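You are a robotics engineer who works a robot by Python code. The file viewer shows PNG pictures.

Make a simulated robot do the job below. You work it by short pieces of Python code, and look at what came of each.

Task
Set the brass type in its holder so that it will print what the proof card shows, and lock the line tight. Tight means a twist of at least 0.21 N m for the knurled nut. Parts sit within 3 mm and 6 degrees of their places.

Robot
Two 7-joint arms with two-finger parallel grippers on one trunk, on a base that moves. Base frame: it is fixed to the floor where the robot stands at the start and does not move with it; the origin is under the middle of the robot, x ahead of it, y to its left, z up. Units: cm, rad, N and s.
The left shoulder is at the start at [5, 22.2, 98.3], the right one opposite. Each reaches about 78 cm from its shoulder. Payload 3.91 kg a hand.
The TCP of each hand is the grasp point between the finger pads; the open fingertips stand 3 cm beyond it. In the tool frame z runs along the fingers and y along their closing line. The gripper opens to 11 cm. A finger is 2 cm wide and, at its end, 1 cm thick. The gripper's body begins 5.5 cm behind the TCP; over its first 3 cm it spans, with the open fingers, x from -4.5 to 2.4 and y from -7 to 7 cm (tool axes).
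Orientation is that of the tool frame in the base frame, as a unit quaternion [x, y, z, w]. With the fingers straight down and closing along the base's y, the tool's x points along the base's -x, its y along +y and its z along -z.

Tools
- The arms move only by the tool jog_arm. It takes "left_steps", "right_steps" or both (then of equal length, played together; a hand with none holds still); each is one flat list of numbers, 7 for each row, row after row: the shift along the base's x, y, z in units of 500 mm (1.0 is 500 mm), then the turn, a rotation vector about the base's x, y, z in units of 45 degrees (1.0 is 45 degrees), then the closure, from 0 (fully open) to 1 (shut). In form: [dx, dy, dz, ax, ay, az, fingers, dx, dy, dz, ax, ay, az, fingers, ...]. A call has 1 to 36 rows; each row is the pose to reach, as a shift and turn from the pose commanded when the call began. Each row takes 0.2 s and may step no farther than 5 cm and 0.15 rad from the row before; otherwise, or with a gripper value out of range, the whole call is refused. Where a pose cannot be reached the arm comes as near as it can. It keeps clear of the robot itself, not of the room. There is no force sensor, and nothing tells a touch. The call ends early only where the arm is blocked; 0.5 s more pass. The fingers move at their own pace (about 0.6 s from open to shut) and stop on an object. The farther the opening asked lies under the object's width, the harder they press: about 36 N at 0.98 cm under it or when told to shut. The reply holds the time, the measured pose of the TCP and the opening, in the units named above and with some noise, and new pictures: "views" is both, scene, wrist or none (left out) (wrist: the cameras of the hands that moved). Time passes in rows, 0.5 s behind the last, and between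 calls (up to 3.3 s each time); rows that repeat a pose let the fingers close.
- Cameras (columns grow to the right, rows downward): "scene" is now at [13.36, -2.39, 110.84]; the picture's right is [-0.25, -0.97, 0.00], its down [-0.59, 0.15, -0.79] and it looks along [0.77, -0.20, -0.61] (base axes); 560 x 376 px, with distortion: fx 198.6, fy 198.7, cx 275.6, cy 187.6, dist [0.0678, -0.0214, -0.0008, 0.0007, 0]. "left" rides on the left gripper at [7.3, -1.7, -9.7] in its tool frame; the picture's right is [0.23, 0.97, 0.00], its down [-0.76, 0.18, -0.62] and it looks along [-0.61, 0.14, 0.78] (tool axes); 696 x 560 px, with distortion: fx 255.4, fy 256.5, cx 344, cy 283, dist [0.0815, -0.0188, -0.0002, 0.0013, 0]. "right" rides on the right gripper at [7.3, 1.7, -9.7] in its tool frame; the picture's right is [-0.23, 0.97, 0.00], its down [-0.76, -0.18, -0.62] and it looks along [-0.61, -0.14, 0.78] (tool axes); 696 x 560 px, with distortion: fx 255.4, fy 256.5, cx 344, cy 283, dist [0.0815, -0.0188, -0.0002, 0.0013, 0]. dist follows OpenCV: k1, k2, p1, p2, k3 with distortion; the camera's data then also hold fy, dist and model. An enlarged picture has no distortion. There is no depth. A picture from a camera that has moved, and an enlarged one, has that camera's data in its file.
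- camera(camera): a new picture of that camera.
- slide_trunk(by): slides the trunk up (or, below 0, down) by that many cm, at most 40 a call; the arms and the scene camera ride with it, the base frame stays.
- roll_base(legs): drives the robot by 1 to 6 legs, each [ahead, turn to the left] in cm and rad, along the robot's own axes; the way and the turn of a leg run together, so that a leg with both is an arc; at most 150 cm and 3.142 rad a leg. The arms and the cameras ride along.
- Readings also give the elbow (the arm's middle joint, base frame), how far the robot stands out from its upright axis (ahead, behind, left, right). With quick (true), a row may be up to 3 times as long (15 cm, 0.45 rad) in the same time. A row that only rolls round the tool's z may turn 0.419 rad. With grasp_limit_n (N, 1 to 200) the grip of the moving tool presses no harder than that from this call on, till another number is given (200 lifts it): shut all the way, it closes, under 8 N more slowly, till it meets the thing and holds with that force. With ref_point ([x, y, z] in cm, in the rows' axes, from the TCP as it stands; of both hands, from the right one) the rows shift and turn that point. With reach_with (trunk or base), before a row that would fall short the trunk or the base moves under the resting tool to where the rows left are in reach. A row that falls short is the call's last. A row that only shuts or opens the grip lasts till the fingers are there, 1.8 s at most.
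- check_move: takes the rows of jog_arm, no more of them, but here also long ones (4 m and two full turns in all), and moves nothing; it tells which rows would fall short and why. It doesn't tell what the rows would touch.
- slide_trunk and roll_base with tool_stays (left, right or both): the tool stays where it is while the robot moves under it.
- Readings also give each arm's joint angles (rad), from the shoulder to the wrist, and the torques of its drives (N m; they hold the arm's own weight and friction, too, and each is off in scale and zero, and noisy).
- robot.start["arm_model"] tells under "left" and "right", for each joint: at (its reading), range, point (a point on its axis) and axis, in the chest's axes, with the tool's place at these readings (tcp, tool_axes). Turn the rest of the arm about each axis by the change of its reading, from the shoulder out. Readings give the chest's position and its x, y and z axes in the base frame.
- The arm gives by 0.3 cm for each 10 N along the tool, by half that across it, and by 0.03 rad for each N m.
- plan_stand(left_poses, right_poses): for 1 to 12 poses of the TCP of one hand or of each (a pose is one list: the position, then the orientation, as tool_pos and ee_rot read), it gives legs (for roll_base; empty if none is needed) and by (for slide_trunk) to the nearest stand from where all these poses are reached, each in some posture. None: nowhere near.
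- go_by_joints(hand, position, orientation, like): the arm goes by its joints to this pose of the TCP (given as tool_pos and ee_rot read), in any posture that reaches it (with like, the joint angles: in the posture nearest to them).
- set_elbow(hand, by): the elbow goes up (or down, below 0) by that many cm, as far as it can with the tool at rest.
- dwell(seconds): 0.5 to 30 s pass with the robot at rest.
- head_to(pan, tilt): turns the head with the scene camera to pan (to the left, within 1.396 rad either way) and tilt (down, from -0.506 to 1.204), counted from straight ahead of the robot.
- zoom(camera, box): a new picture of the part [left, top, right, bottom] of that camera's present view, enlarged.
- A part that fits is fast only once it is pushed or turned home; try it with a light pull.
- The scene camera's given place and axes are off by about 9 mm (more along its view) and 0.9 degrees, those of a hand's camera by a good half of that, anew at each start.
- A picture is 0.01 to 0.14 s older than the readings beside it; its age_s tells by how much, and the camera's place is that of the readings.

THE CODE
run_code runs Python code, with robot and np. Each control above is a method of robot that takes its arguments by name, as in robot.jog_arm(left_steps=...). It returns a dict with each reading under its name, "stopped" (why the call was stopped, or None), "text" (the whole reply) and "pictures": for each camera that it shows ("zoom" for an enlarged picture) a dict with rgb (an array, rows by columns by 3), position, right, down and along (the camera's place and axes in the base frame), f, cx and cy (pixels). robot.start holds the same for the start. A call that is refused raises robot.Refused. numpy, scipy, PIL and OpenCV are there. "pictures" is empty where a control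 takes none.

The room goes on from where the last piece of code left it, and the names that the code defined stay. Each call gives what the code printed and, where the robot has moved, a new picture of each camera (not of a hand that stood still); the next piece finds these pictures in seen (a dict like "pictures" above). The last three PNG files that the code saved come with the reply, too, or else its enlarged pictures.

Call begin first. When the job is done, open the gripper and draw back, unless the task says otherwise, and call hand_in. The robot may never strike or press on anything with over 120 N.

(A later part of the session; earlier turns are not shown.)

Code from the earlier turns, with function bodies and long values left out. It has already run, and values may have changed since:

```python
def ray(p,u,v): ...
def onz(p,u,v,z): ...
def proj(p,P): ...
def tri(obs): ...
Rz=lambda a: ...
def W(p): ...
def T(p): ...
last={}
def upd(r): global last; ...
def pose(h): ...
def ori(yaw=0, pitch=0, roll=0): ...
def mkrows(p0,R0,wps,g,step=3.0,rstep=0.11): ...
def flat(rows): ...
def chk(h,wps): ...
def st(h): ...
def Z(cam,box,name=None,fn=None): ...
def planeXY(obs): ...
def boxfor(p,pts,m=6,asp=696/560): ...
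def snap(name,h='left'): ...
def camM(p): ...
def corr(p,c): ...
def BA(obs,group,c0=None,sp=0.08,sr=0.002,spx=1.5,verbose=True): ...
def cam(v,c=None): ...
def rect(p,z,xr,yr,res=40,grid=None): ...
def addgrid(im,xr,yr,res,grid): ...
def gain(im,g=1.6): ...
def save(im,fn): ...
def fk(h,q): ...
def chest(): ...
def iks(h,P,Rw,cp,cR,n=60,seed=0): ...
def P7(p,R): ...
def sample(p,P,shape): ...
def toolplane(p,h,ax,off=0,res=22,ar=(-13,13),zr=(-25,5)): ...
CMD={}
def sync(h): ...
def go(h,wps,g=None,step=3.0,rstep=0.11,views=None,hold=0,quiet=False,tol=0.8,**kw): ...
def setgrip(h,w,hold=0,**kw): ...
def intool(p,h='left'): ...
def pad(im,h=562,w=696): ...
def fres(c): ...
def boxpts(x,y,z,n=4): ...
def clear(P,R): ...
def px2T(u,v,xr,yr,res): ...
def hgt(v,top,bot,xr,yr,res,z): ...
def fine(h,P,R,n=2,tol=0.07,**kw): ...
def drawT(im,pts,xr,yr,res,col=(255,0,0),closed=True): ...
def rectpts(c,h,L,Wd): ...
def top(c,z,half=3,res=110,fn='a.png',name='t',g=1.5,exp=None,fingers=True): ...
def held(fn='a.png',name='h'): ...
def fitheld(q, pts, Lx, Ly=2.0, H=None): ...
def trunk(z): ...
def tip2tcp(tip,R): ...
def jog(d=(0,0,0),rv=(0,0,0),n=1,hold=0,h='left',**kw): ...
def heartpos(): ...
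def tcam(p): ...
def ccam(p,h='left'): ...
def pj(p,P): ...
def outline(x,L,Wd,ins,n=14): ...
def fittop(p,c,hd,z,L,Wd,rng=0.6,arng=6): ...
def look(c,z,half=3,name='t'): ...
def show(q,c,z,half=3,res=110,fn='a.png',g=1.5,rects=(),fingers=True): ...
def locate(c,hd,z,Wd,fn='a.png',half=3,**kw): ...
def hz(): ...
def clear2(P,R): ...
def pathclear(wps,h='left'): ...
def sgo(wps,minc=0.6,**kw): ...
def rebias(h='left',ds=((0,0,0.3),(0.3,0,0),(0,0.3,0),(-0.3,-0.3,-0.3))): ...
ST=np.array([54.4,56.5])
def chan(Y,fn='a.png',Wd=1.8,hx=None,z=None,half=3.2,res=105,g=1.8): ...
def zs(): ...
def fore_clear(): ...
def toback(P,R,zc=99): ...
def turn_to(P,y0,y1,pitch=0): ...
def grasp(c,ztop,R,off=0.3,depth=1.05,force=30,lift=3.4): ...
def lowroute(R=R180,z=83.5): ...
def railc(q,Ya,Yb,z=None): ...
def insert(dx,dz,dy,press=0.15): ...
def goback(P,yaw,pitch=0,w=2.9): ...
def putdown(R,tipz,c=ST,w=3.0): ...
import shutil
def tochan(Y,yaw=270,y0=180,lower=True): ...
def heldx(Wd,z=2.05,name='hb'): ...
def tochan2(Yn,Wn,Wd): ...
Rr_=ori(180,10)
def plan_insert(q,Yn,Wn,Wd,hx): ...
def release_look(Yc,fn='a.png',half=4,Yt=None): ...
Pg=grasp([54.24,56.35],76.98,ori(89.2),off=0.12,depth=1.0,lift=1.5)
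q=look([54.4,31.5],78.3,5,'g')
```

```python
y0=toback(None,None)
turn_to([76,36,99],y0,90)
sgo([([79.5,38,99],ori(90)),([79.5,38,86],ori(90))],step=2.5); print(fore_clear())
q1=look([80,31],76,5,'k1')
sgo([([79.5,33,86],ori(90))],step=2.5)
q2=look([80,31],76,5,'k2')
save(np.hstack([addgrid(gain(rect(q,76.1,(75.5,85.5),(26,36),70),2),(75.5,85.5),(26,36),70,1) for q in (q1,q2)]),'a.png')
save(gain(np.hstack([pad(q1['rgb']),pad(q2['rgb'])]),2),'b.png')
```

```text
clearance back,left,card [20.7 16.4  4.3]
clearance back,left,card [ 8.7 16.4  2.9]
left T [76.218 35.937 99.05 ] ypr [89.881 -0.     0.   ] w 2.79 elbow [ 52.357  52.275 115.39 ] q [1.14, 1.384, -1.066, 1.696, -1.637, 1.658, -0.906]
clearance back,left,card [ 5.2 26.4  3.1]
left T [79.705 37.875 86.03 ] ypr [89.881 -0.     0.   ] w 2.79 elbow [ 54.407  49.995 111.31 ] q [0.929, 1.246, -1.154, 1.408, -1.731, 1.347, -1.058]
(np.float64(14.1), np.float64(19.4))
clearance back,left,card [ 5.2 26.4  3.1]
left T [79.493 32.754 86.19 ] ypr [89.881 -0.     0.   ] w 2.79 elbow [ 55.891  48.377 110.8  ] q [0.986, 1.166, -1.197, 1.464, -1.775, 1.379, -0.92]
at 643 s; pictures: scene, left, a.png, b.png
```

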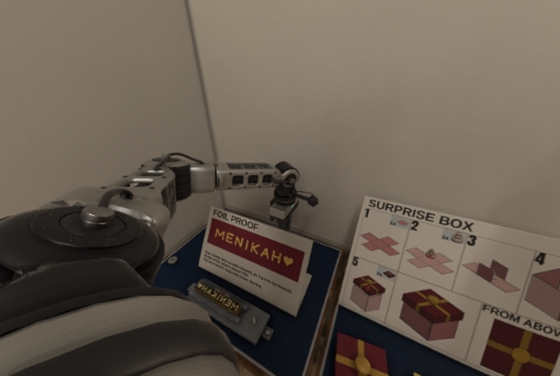

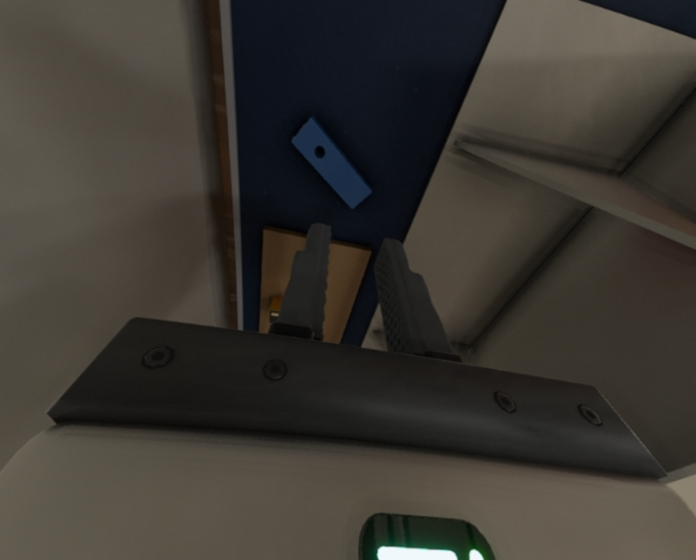

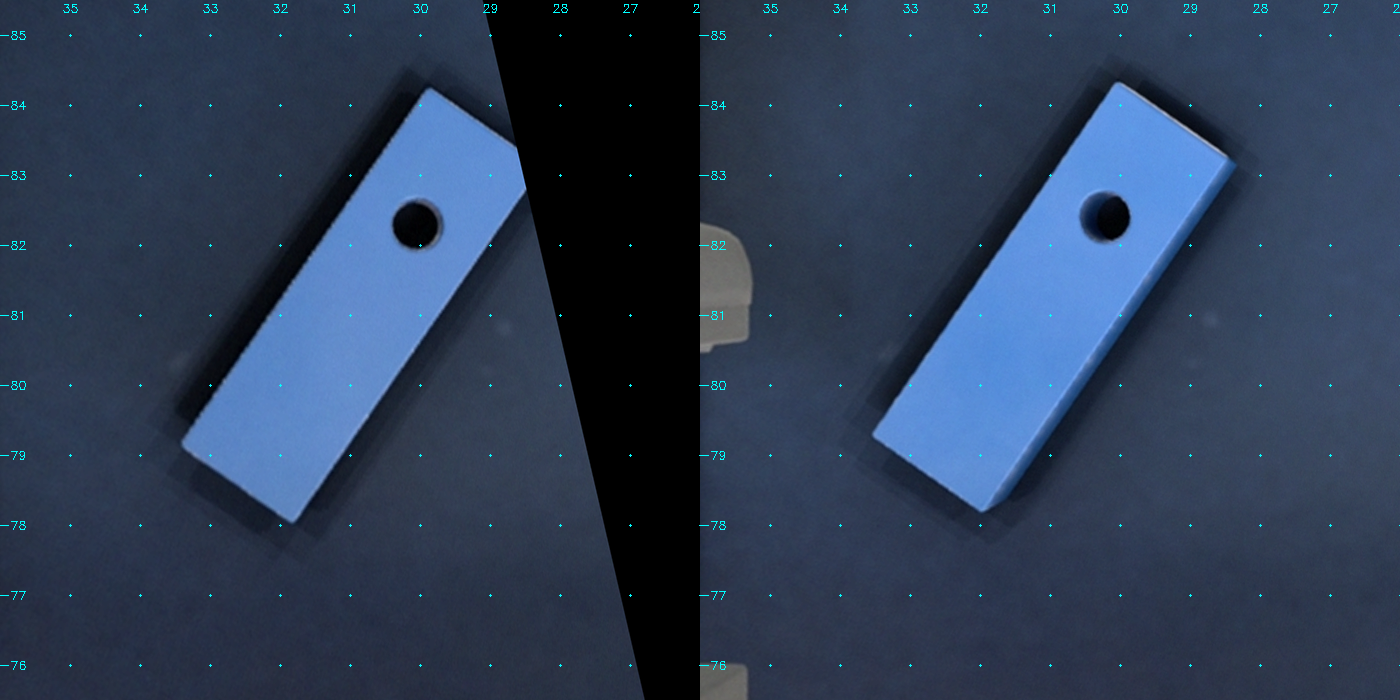

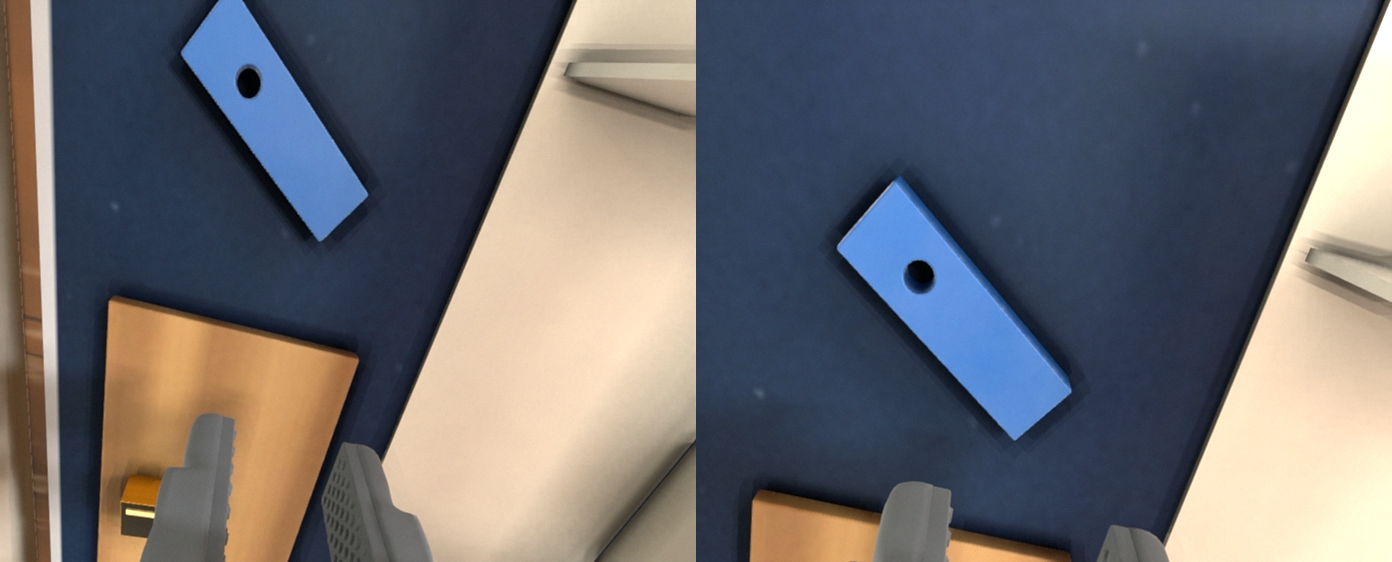

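```python
hole=np.array([82.35,30.13]); ub=np.array([np.cos(np.radians(145.4)),np.sin(np.radians(145.4))])
cb=hole+1.55*ub; Rb=ori(145.4,-12); Pb=tip2tcp([cb[0],cb[1],75.42],Rb); print(Pb,clear2(Pb,Rb))
setgrip('left',3.2)
sgo([([79.5,32,86],ori(110,-6)),(Pb+[0,0,5],Rb)],step=2); rebias()
q=look(cb,76.25,4.2,'k3'); show(q,cb,76.25,4.2,res=85,g=2,rects=[(hole+1.42*ub,145.4,6.2,1.92)]);
```

```text
[80.561 31.364 78.354] [ 1.9 30.7  2.3]
width 3.23
clearance back,left,card [ 1.9 30.3  2.4]
left T [80.591 31.191 83.26 ] ypr [145.33  -11.829   0.205] w 3.23 elbow [ 54.577  49.302 109.9  ] q [0.843, 1.189, -1.138, 1.508, -1.824, 1.098, 0.072]
rebias [-0.032 -0.148  0.048] [-0.049  0.192 -0.282]
at 649 s; pictures: scene, left, a.png
```

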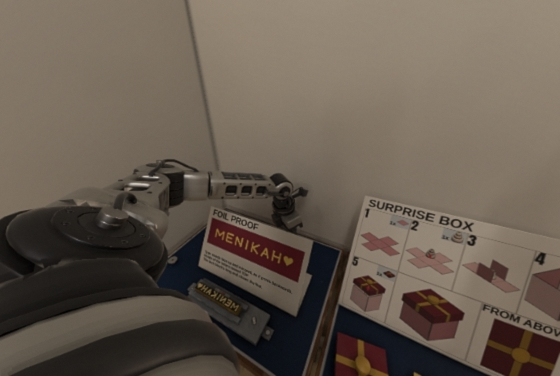

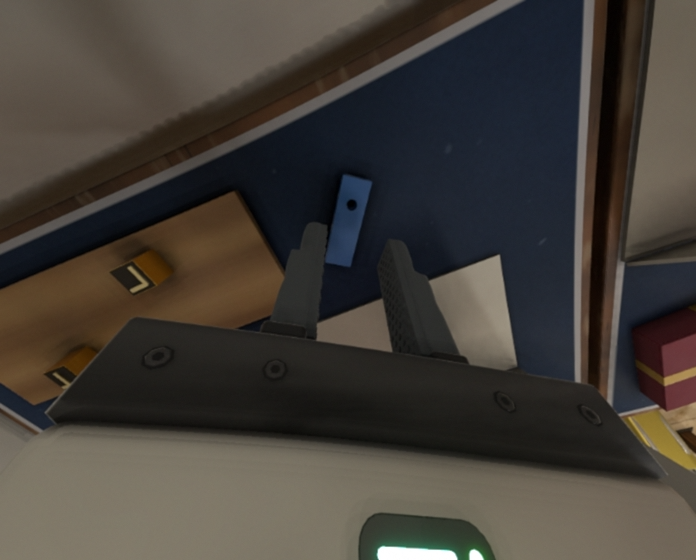

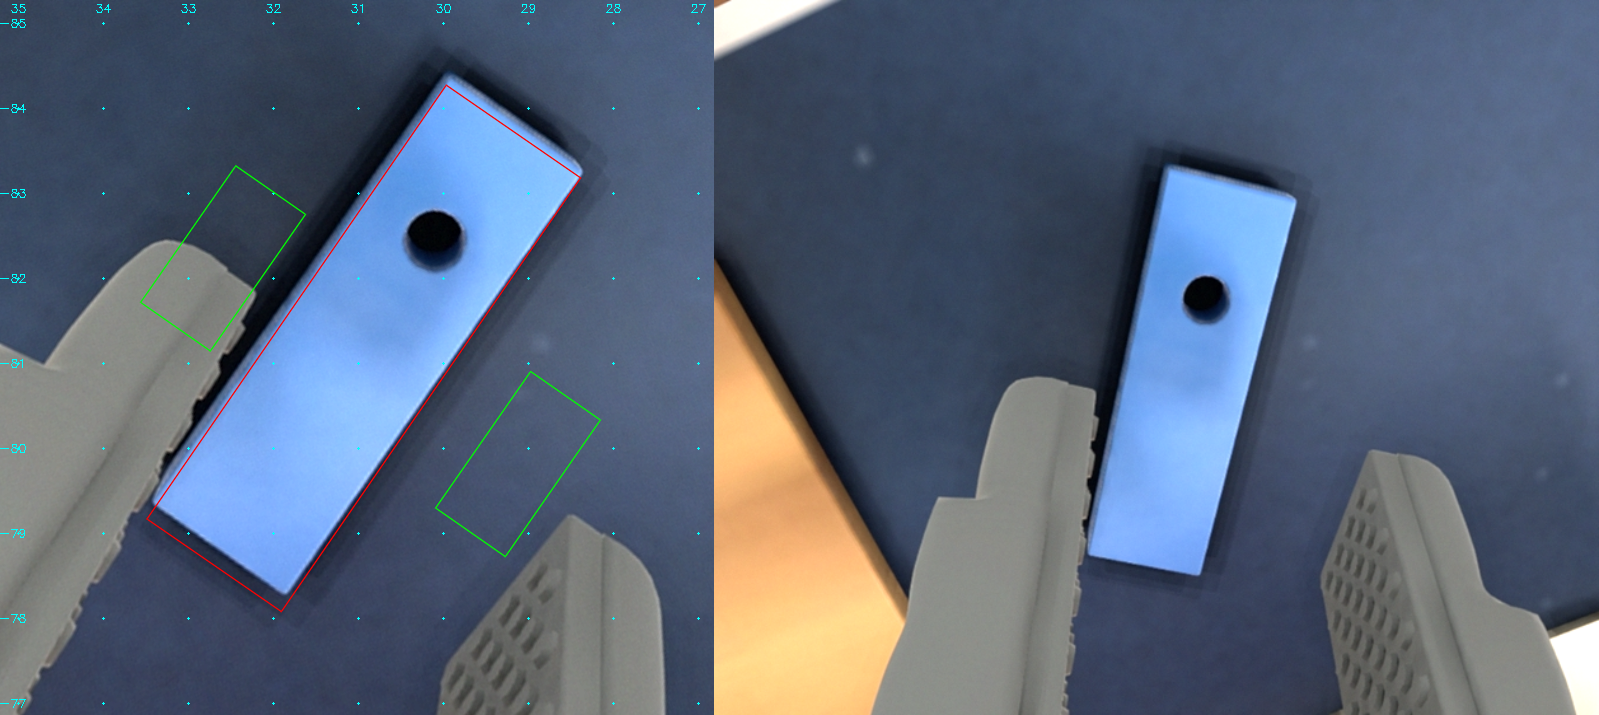

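```python
hole=np.array([82.44,30.1]); cb=hole+1.6*ub
Pg=grasp(cb,76.2,Rb,off=0,depth=0.82,force=36,lift=2)
q=Z('left',[280,130,440,300],'hb2'); save(gain(q['rgb'],1.8),'b.png')
```

```text
clearance back,left,card [ 1.9 30.7  2.9]
cmd [80.61  31.363 78.314] read [80.63  31.392 78.27 ] w 3.23 tau [9.92, 5.89, 5.98, 1.68, 0.05, -0.34, 0.05]
width 1.85
clearance back,left,card [ 1.9 30.7  2.4]
left T [80.596 31.491 80.25 ] ypr [145.594 -11.839  -0.344] w 1.85 elbow [ 54.445  48.514 108.84 ] q [0.794, 1.155, -1.15, 1.452, -1.854, 1.03, 0.063]
at 652 s; pictures: scene, left, a.png, b.png
```

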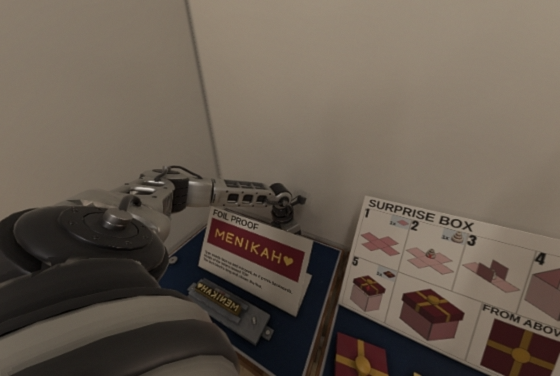

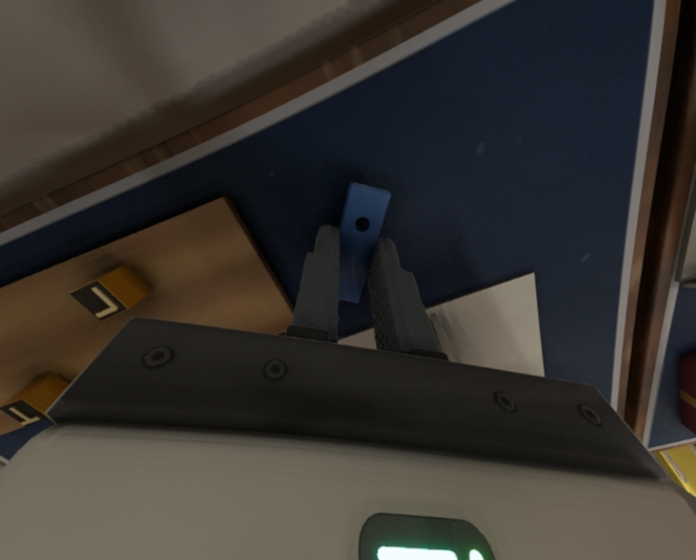

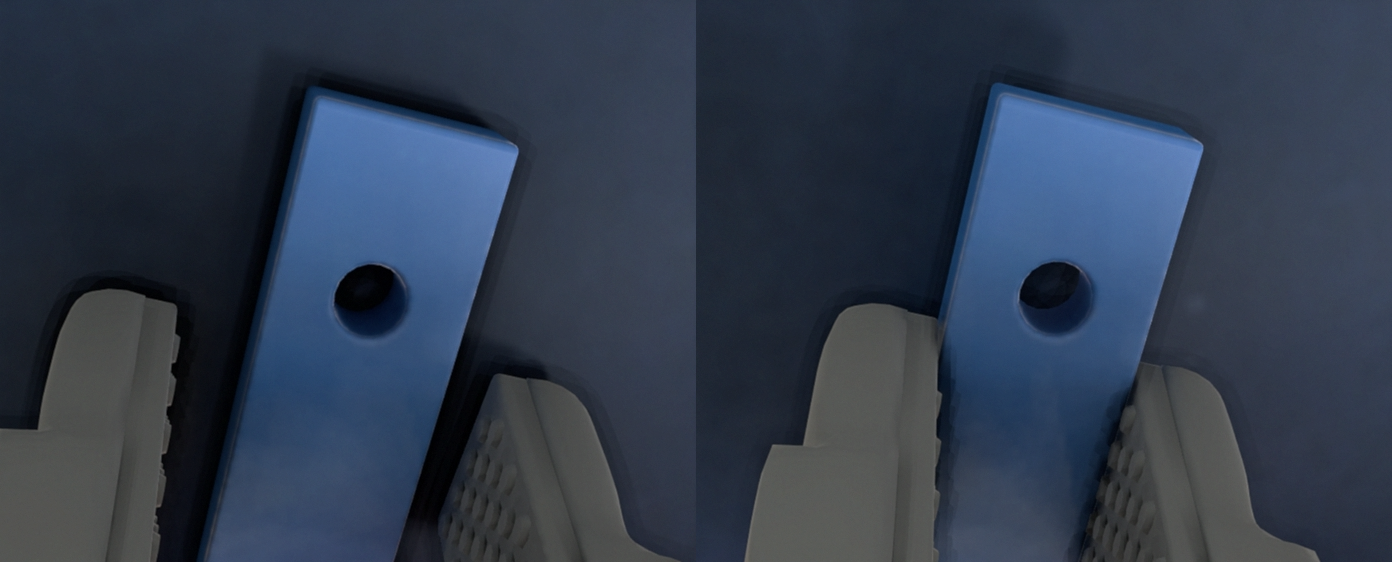

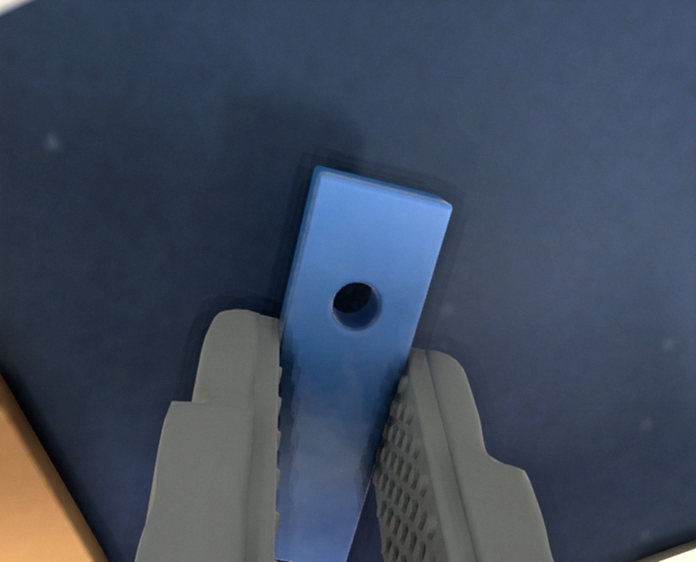

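```python
Rq=ori(180,-12)
sgo([([80.4,32,83],Rb),([80,35,83.3],Rq)],step=2)
sgo([([80,57,83.3],Rq),([78,61,83.3],Rq),([76.5,62.1,83.3],Rq)],step=2.2)
sgo([([66,62.1,83.3],Rq),([58,62.1,83.3],Rq),([54.4,56,83.3],Rq)],step=2)
R9=ori(90,-12)
sgo([([54.4,52,83.8],ori(135,-12)),([54.4,46,83.8],R9)],step=2)
if last['left_elbow'][2]>124: upd(robot.set_elbow(hand='left',by=float(120-last['left_elbow'][2])))
sgo([([54.4,36,83.8],R9),([54.4,35.5,82.6],R9)],step=1.5); rebias()
q=look([54.4,31],78.3,4.5,'m1'); show(q,[54.4,31],78.3,4.5,res=80,g=1.6,fingers=False);
```

```text
clearance back,left,card [ 1.9 28.8  2.5]
left T [80.034 34.988 83.12 ] ypr [-179.765  -12.169   -0.063] w 1.85 elbow [ 53.218  50.305 110.49 ] q [0.78, 1.25, -1.105, 1.562, -1.951, 1.119, 0.724]
clearance back,left,card [3.3 1.7 1.9]
left T [76.654 62.365 83.19 ] ypr [-179.86   -12.091    0.072] w 1.85 elbow [ 48.464  54.453 115.53 ] q [0.501, 1.524, -1.087, 1.002, -1.201, 0.855, -0.271]
clearance back,left,card [6.8 1.7 1.3]
left T [54.422 56.085 83.18 ] ypr [-179.887  -12.13    -0.185] w 1.85 elbow [ 42.659  54.057 129.64 ] q [0.202, 2.072, -1.555, 1.976, -0.942, 0.026, -0.25]
clearance back,left,card [28.   7.8  5.2]
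left T [54.476 46.139 83.75 ] ypr [ 90.097 -12.227   0.054] w 1.85 elbow [ 38.974  55.967 126.   ] q [0.675, 2.014, -1.642, 2.08, -1.328, 0.545, -1.382]
clearance back,left,card [30.3 14.1  4.8]
left T [54.247 35.629 82.68 ] ypr [ 90.299 -12.114   0.023] w 1.85 elbow [ 39.353  57.453 118.55 ] q [1.246, 1.869, -2.021, 2.306, -1.894, 0.794, -0.726]
rebias [-0.092 -0.015 -0.032] [-0.192  0.065  0.329]
at 670 s; pictures: scene, left, a.png
```

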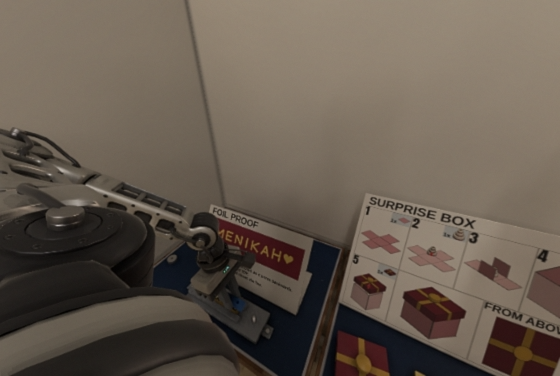

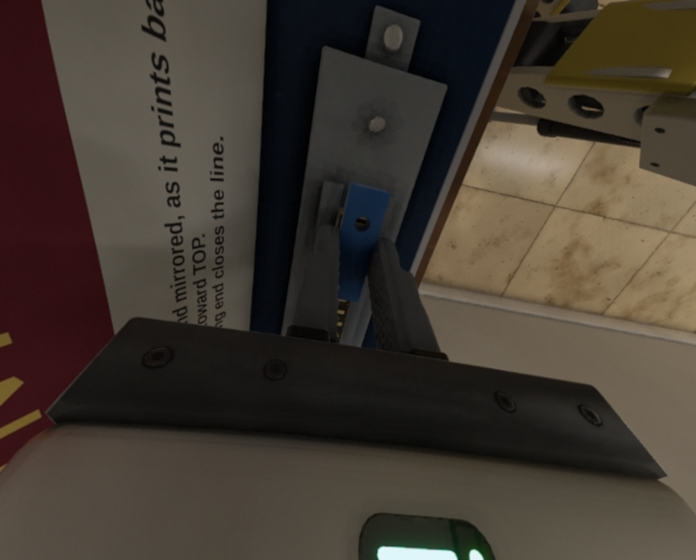

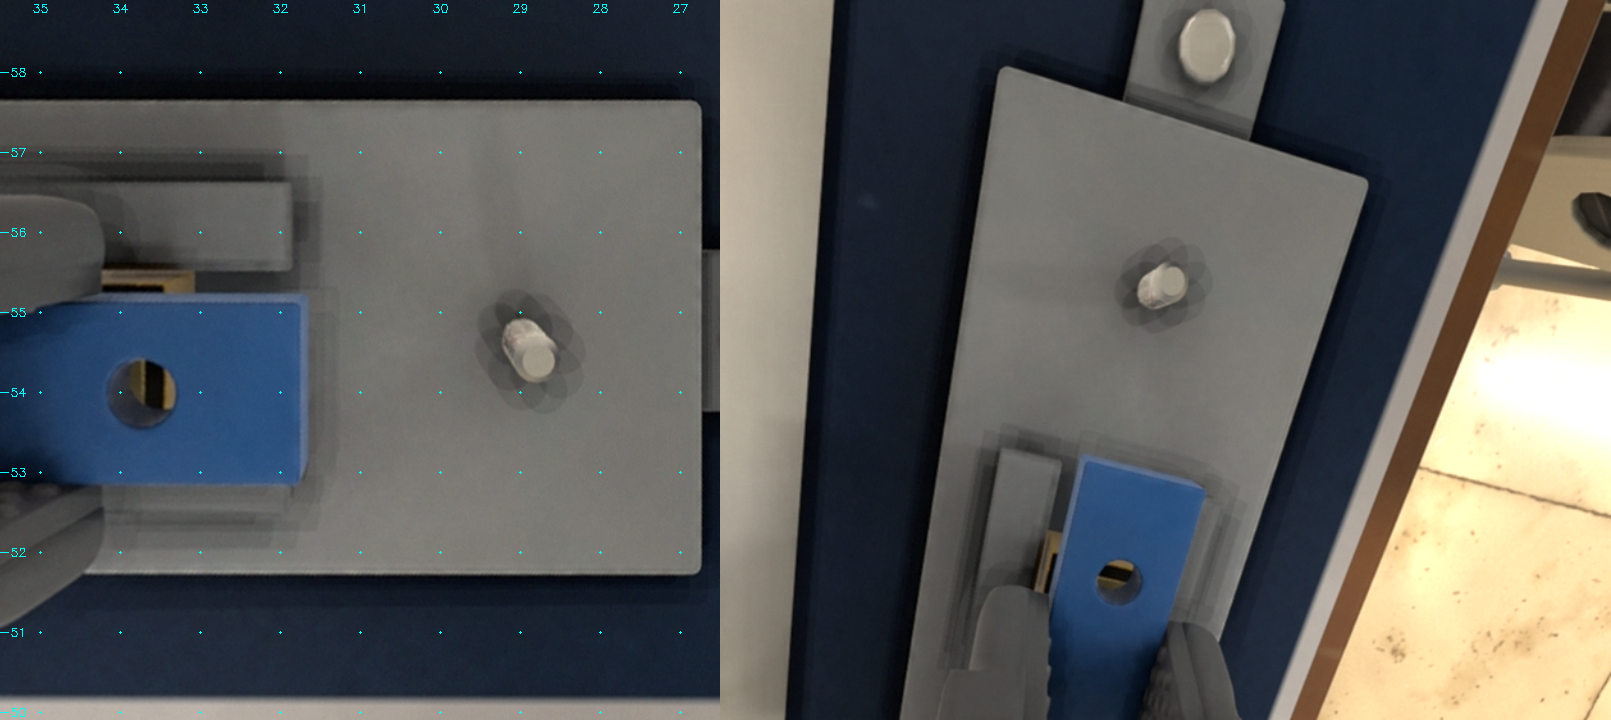

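```python
def at(q,c,half,res,z0,u,v,z):
    p=np.array([c[0]+half-v/res,c[1]+half-u/res]); o=T(q['position']); return np.r_[o[:2]+(p-o[:2])*(o[2]-z)/(o[2]-z0),z]
print(T(q['position']),T(CMD['left'][0]))
S=at(q,[54.4,31],4.5,80,78.3,538,361,78.1); Hh=at(q,[54.4,31],4.5,80,78.3,141.5,394,80.4); print(S,Hh)
HOLE=CMD['left'][1].inv().apply(W(Hh)-CMD['left'][0]); print(HOLE)
dd_=S-Hh
jog((dd_[0],dd_[1],0),n=5); jog((0,0,-0.7),n=2); zs()
def blk(fn='a.png'):
    P,R=CMD['left']; h=T(P+R.apply(HOLE)); print('hole top',h)
    q=look([h[0],h[1]],h[2],1.6,'n1'); q2=look([h[0],h[1]+3.2],h[2],2.4,'n2')
    im=addgrid(gain(rect(q,h[2],(h[0]-1.5,h[0]+1.5),(h[1]-1.5,h[1]+1.5),200),2),(h[0]-1.5,h[0]+1.5),(h[1]-1.5,h[1]+1.5),200,0.5)
    o=T(q['position']); th=np.linspace(0,2*np.pi,40)
    for z,r_,col in [(h[2]-1.15,0.37,(255,255,0)),(78.1,0.21,(255,0,0))]:
        k=(o[2]-h[2])/(o[2]-z); drawT(im,[o[:2]+(h[:2]+r_*np.array([np.cos(t),np.sin(t)])-o[:2])*k for t in th],(h[0]-1.5,h[0]+1.5),(h[1]-1.5,h[1]+1.5),200,col)
    save(np.hstack([im,pad(gain(q2['rgb'],2),600,696)]),fn)
blk()
```

```text
[56.573 30.599 93.3  ] [54.308 35.485 82.567]
[54.358 28.751 78.1  ] [54.339 33.293 80.4  ]
[ 1.685 -0.021  2.582]
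cmd [54.327 30.943 81.867] read [54.59  30.936 81.94 ] w 1.85 tau [3.59, 1.97, 4.44, 2.86, 0.03, -0.22, 0.1]
hole top [54.358 28.751 79.7  ]
at 672 s; pictures: scene, left, a.png
```

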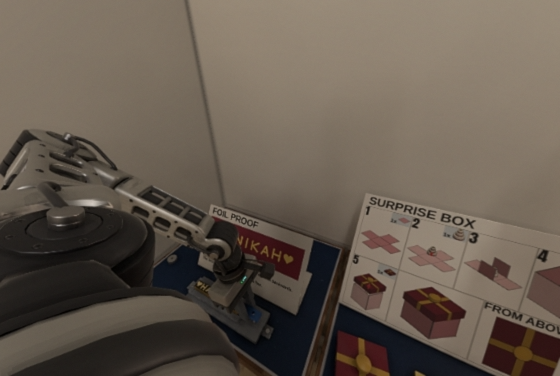

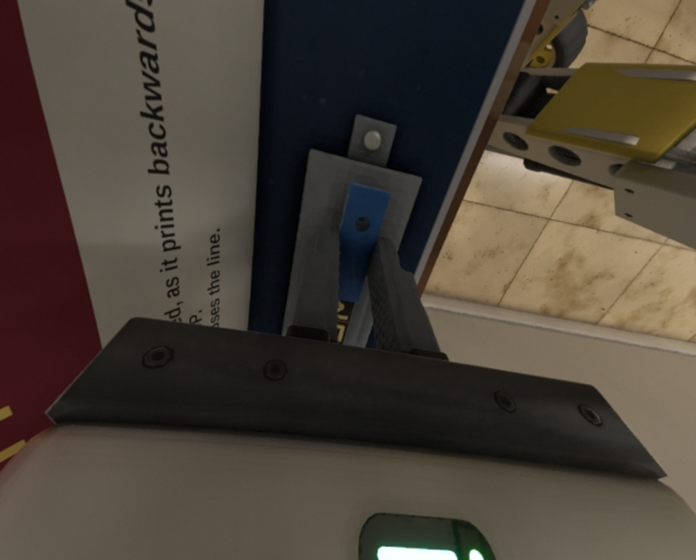

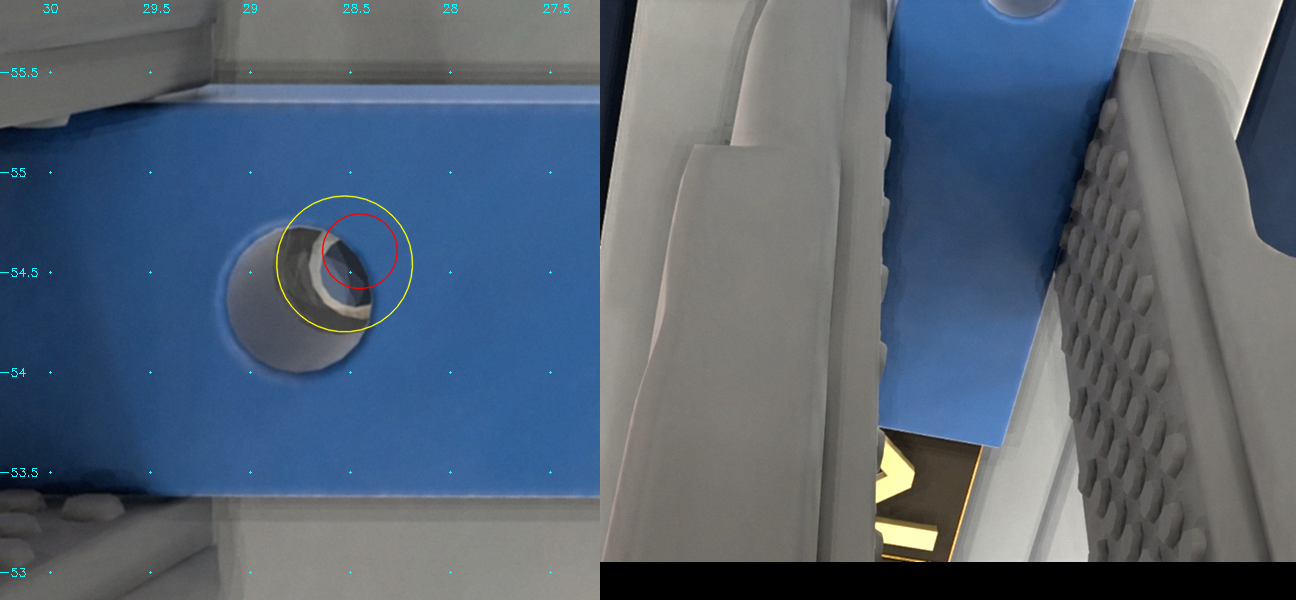

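```python
jog((-0.08,-0.02,0)); jog((0,0,-0.35)); zs(); blk('b.png')
jog((0,0,-0.5),n=2); zs(); blk('a.png')
```

```text
cmd [54.247 30.923 81.517] read [54.341 31.125 81.48 ] w 1.85 tau [3.34, 2.24, 4.15, 3.08, 0.08, -0.38, 0.05]
hole top [54.278 28.731 79.35 ]
cmd [54.247 30.923 81.017] read [54.379 31.005 81.08 ] w 1.85 tau [3.15, 2.26, 3.95, 3.12, 0.25, -0.26, 0.02]
hole top [54.278 28.731 78.85 ]
at 674 s; pictures: scene, left, b.png, a.png
```

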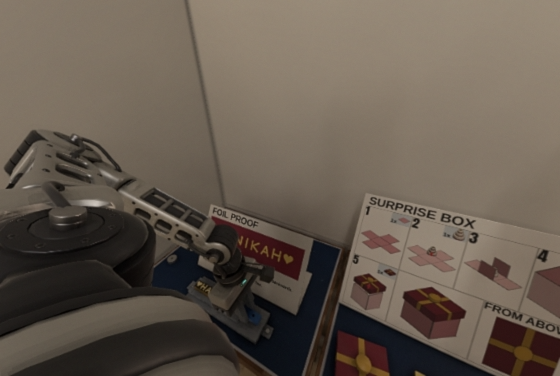

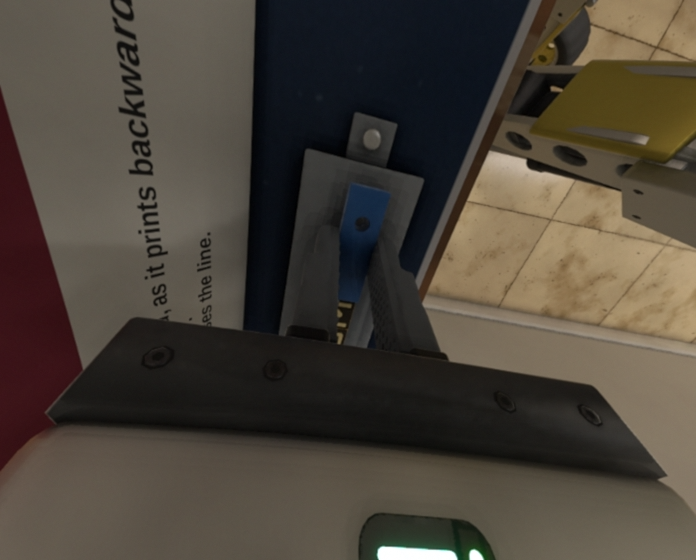

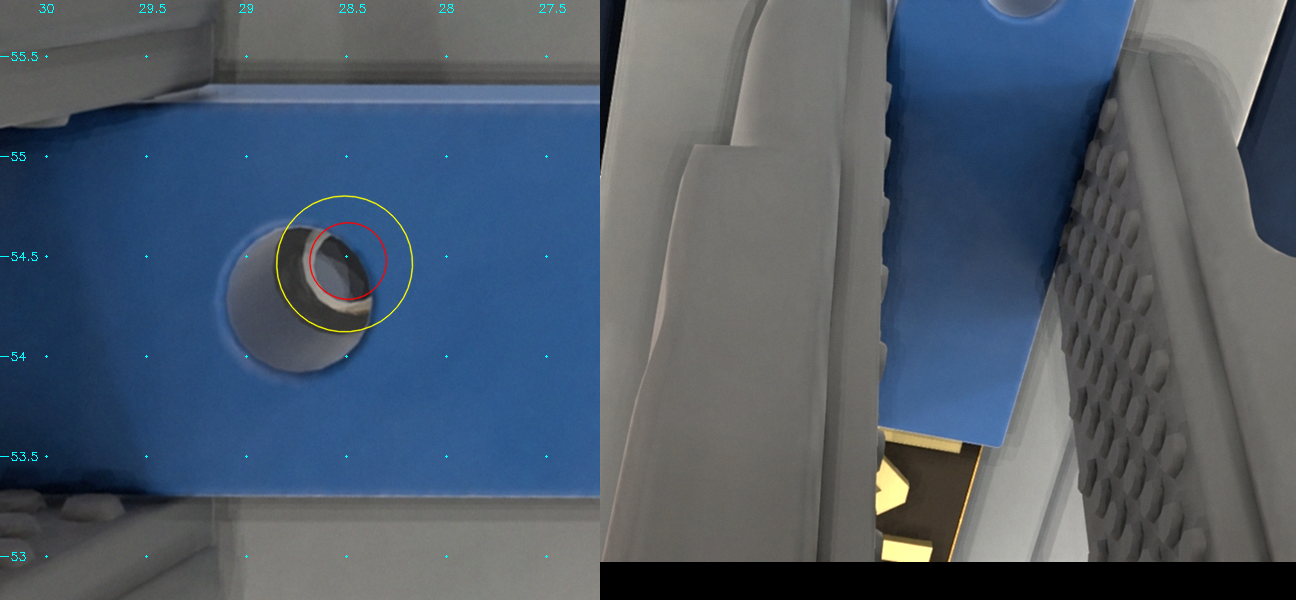

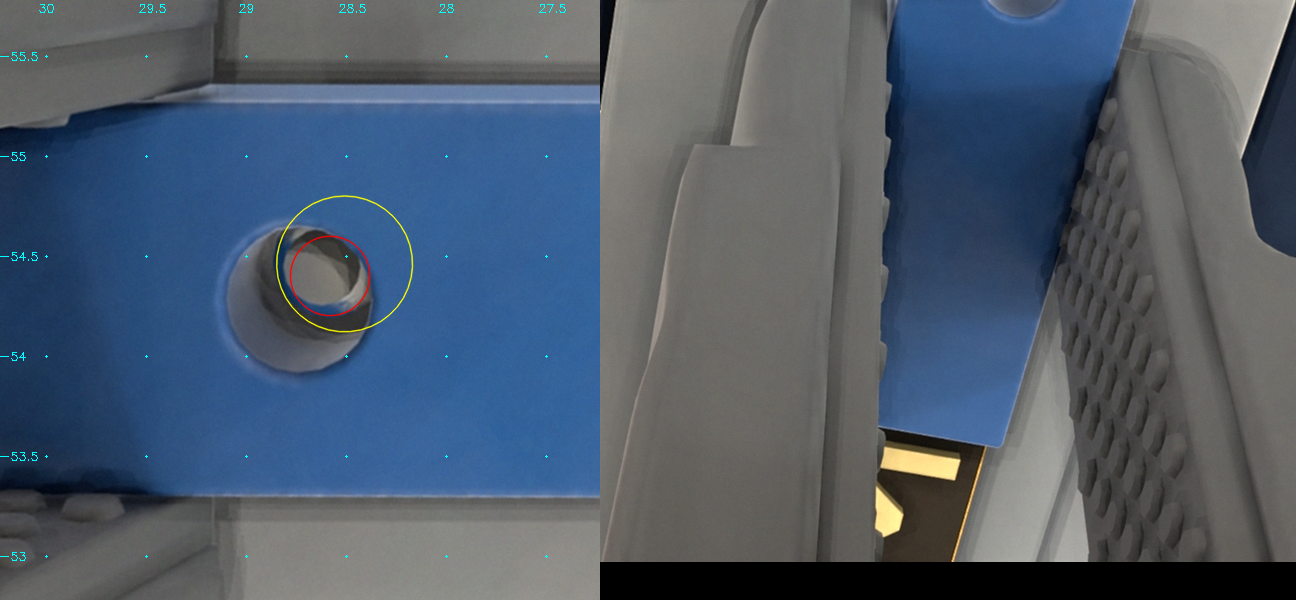

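```python
jog((0.03,0.03,-0.7),n=3); zs(); blk('b.png')
jog((0,0,-0.65),n=3); zs(); blk('a.png')
```

```text
cmd [54.277 30.953 80.317] read [54.454 30.936 80.38 ] w 1.85 tau [3.53, 2.25, 4.15, 3.07, 0.1, -0.31, 0.07]
hole top [54.308 28.761 78.15 ]
cmd [54.277 30.953 79.667] read [54.443 31.138 79.76 ] w 1.85 tau [3.55, 2.32, 4.09, 3.13, 0.03, -0.36, 0.09]
hole top [54.308 28.761 77.5  ]
at 676 s; pictures: scene, left, b.png, a.png
```

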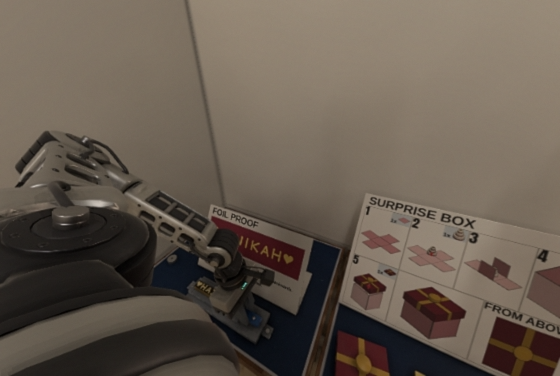

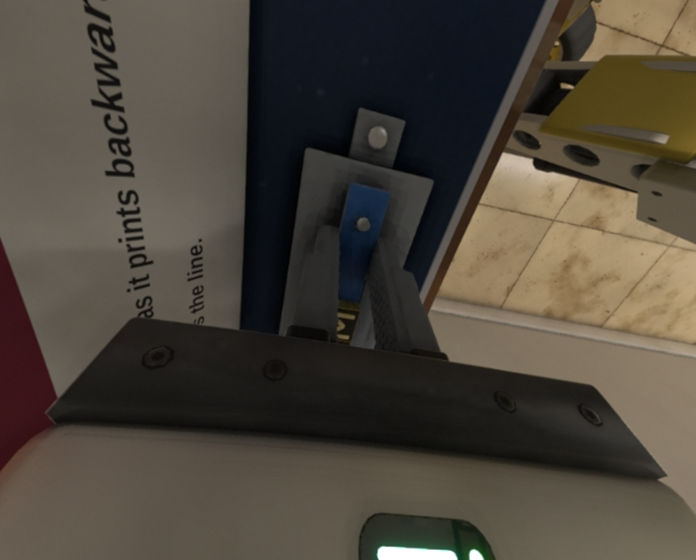

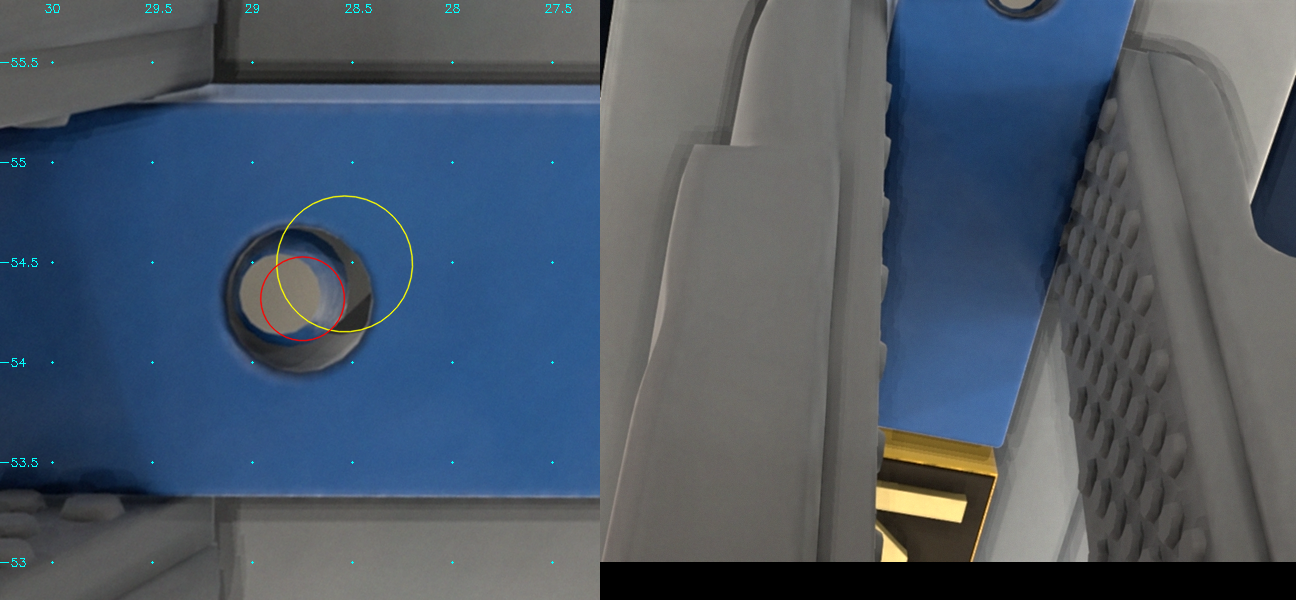

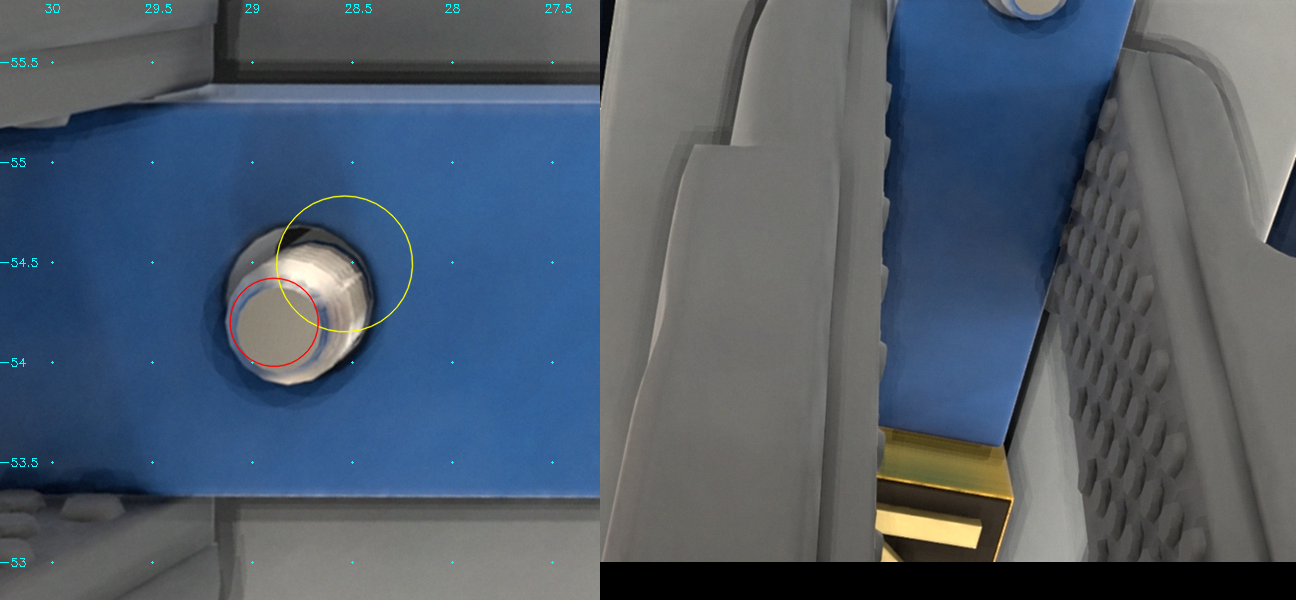

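```python
jog((-0.03,0.06,-0.2),n=2); zs()
jog((0,0.06,-0.05)); zs()
setgrip('left',3.0,hold=1); jog((0,0,3),n=3)
sgo([([54.4,36.5,84],ori(90))])
q=look([54.4,31],77.35,4.5,'m2'); show(q,[54.4,31],77.35,4.5,res=85,g=1.6,fingers=False);
```

```text
cmd [54.247 31.013 79.467] read [54.351 31.009 79.39 ] w 1.85 tau [3.52, 2.39, 3.97, 2.87, 0.0, -0.12, 0.1]
cmd [54.247 31.073 79.417] read [54.351 31.009 79.39 ] w 1.85 tau [3.02, 3.62, 3.48, 2.7, -0.01, 0.01, 0.01]
width 2.95
clearance back,left,card [30.3 27.9  4.8]
left T [54.567 36.703 84.24 ] ypr [89.983 -0.156 -0.306] w 2.95 elbow [ 40.425  56.896 118.06 ] q [1.234, 1.841, -1.92, 2.396, -2.047, 1.058, -0.529]
at 680 s; pictures: scene, left, a.png
```

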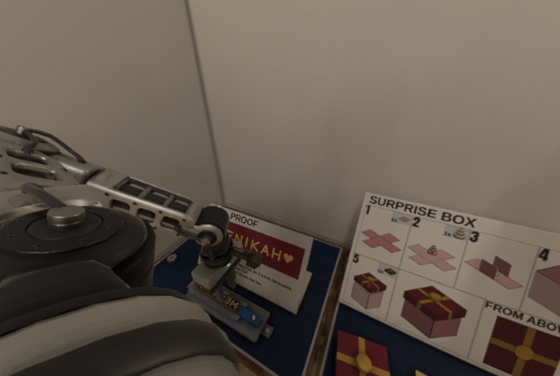

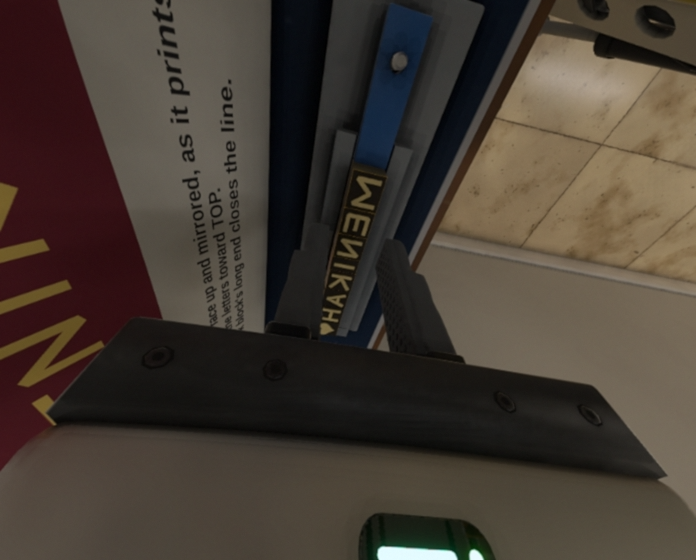

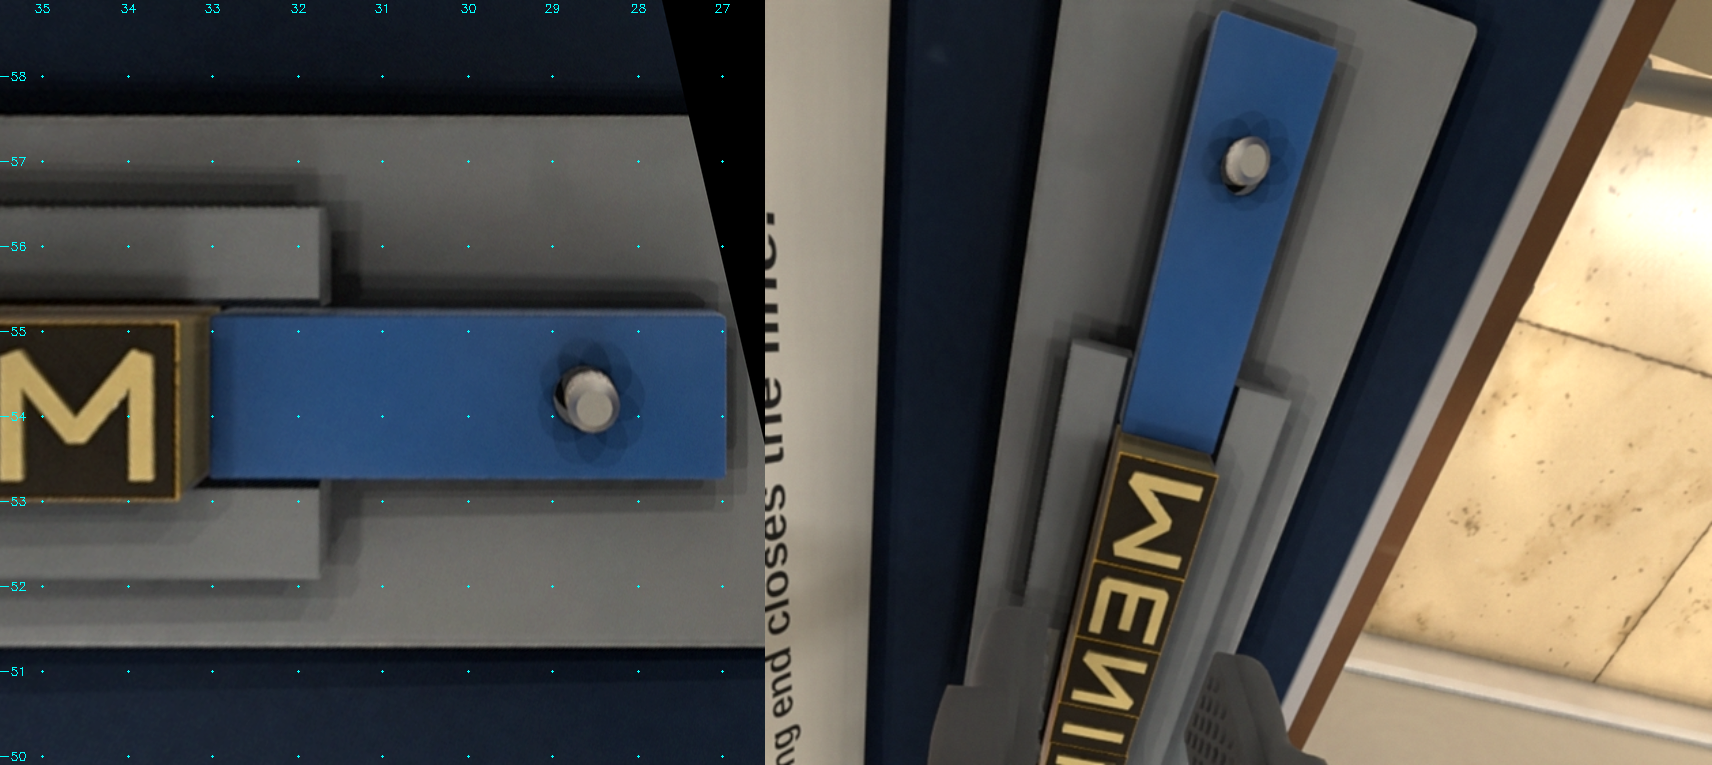

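```python
sgo([([54.4,50,85],ori(90)),([56,60,84],ori(90))],step=2.5); rebias()
q1=look([58,63.5],76.3,2.5,'u1')
sgo([([55,57,84],ori(180))]); q2=look([58,63.5],76.3,2.5,'u2')
sgo([([57,57,84],ori(270))]); q3=look([58,63.5],76.3,2.5,'u3')
xr=(55.5,60.5);yr=(61,66)
save(np.hstack([addgrid(gain(rect(q,76.2,xr,yr,100),1.4),xr,yr,100,1) for q in (q1,q2,q3)]),'a.png')
save(gain(q1['rgb'],1.5),'b.png')
for q in (q1,q2,q3): print(T(q['position']))
```

```text
clearance back,left,card [28.7  4.4  4.8]
left T [55.815 60.038 84.06 ] ypr [89.983 -0.156 -0.306] w 2.95 elbow [ 32.716  57.404 119.96 ] q [1.271, 2.108, -1.941, 1.749, -1.508, 0.923, -1.606]
rebias [ 0.011  0.035 -0.01 ] [-0.08  -0.345 -0.055]
clearance back,left,card [25.   4.3  5.2]
left T [55.169 57.048 83.91 ] ypr [-179.91     0.327    0.106] w 2.95 elbow [ 32.556  57.3   120.59 ] q [1.239, 2.119, -1.936, 1.862, -1.578, 0.906, 0.093]
clearance back,left,card [25.8  2.3  3.4]
left T [57.208 57.082 84.09 ] ypr [-90.12    0.412   0.305] w 2.95 elbow [ 33.665  57.475 119.78 ] q [1.312, 2.068, -1.96, 1.812, -1.588, 0.937, 1.669]
[58.172 52.991 93.471]
[62.056 59.225 93.458]
[54.775 64.056 93.458]
at 691 s; pictures: scene, left, a.png, b.png
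```

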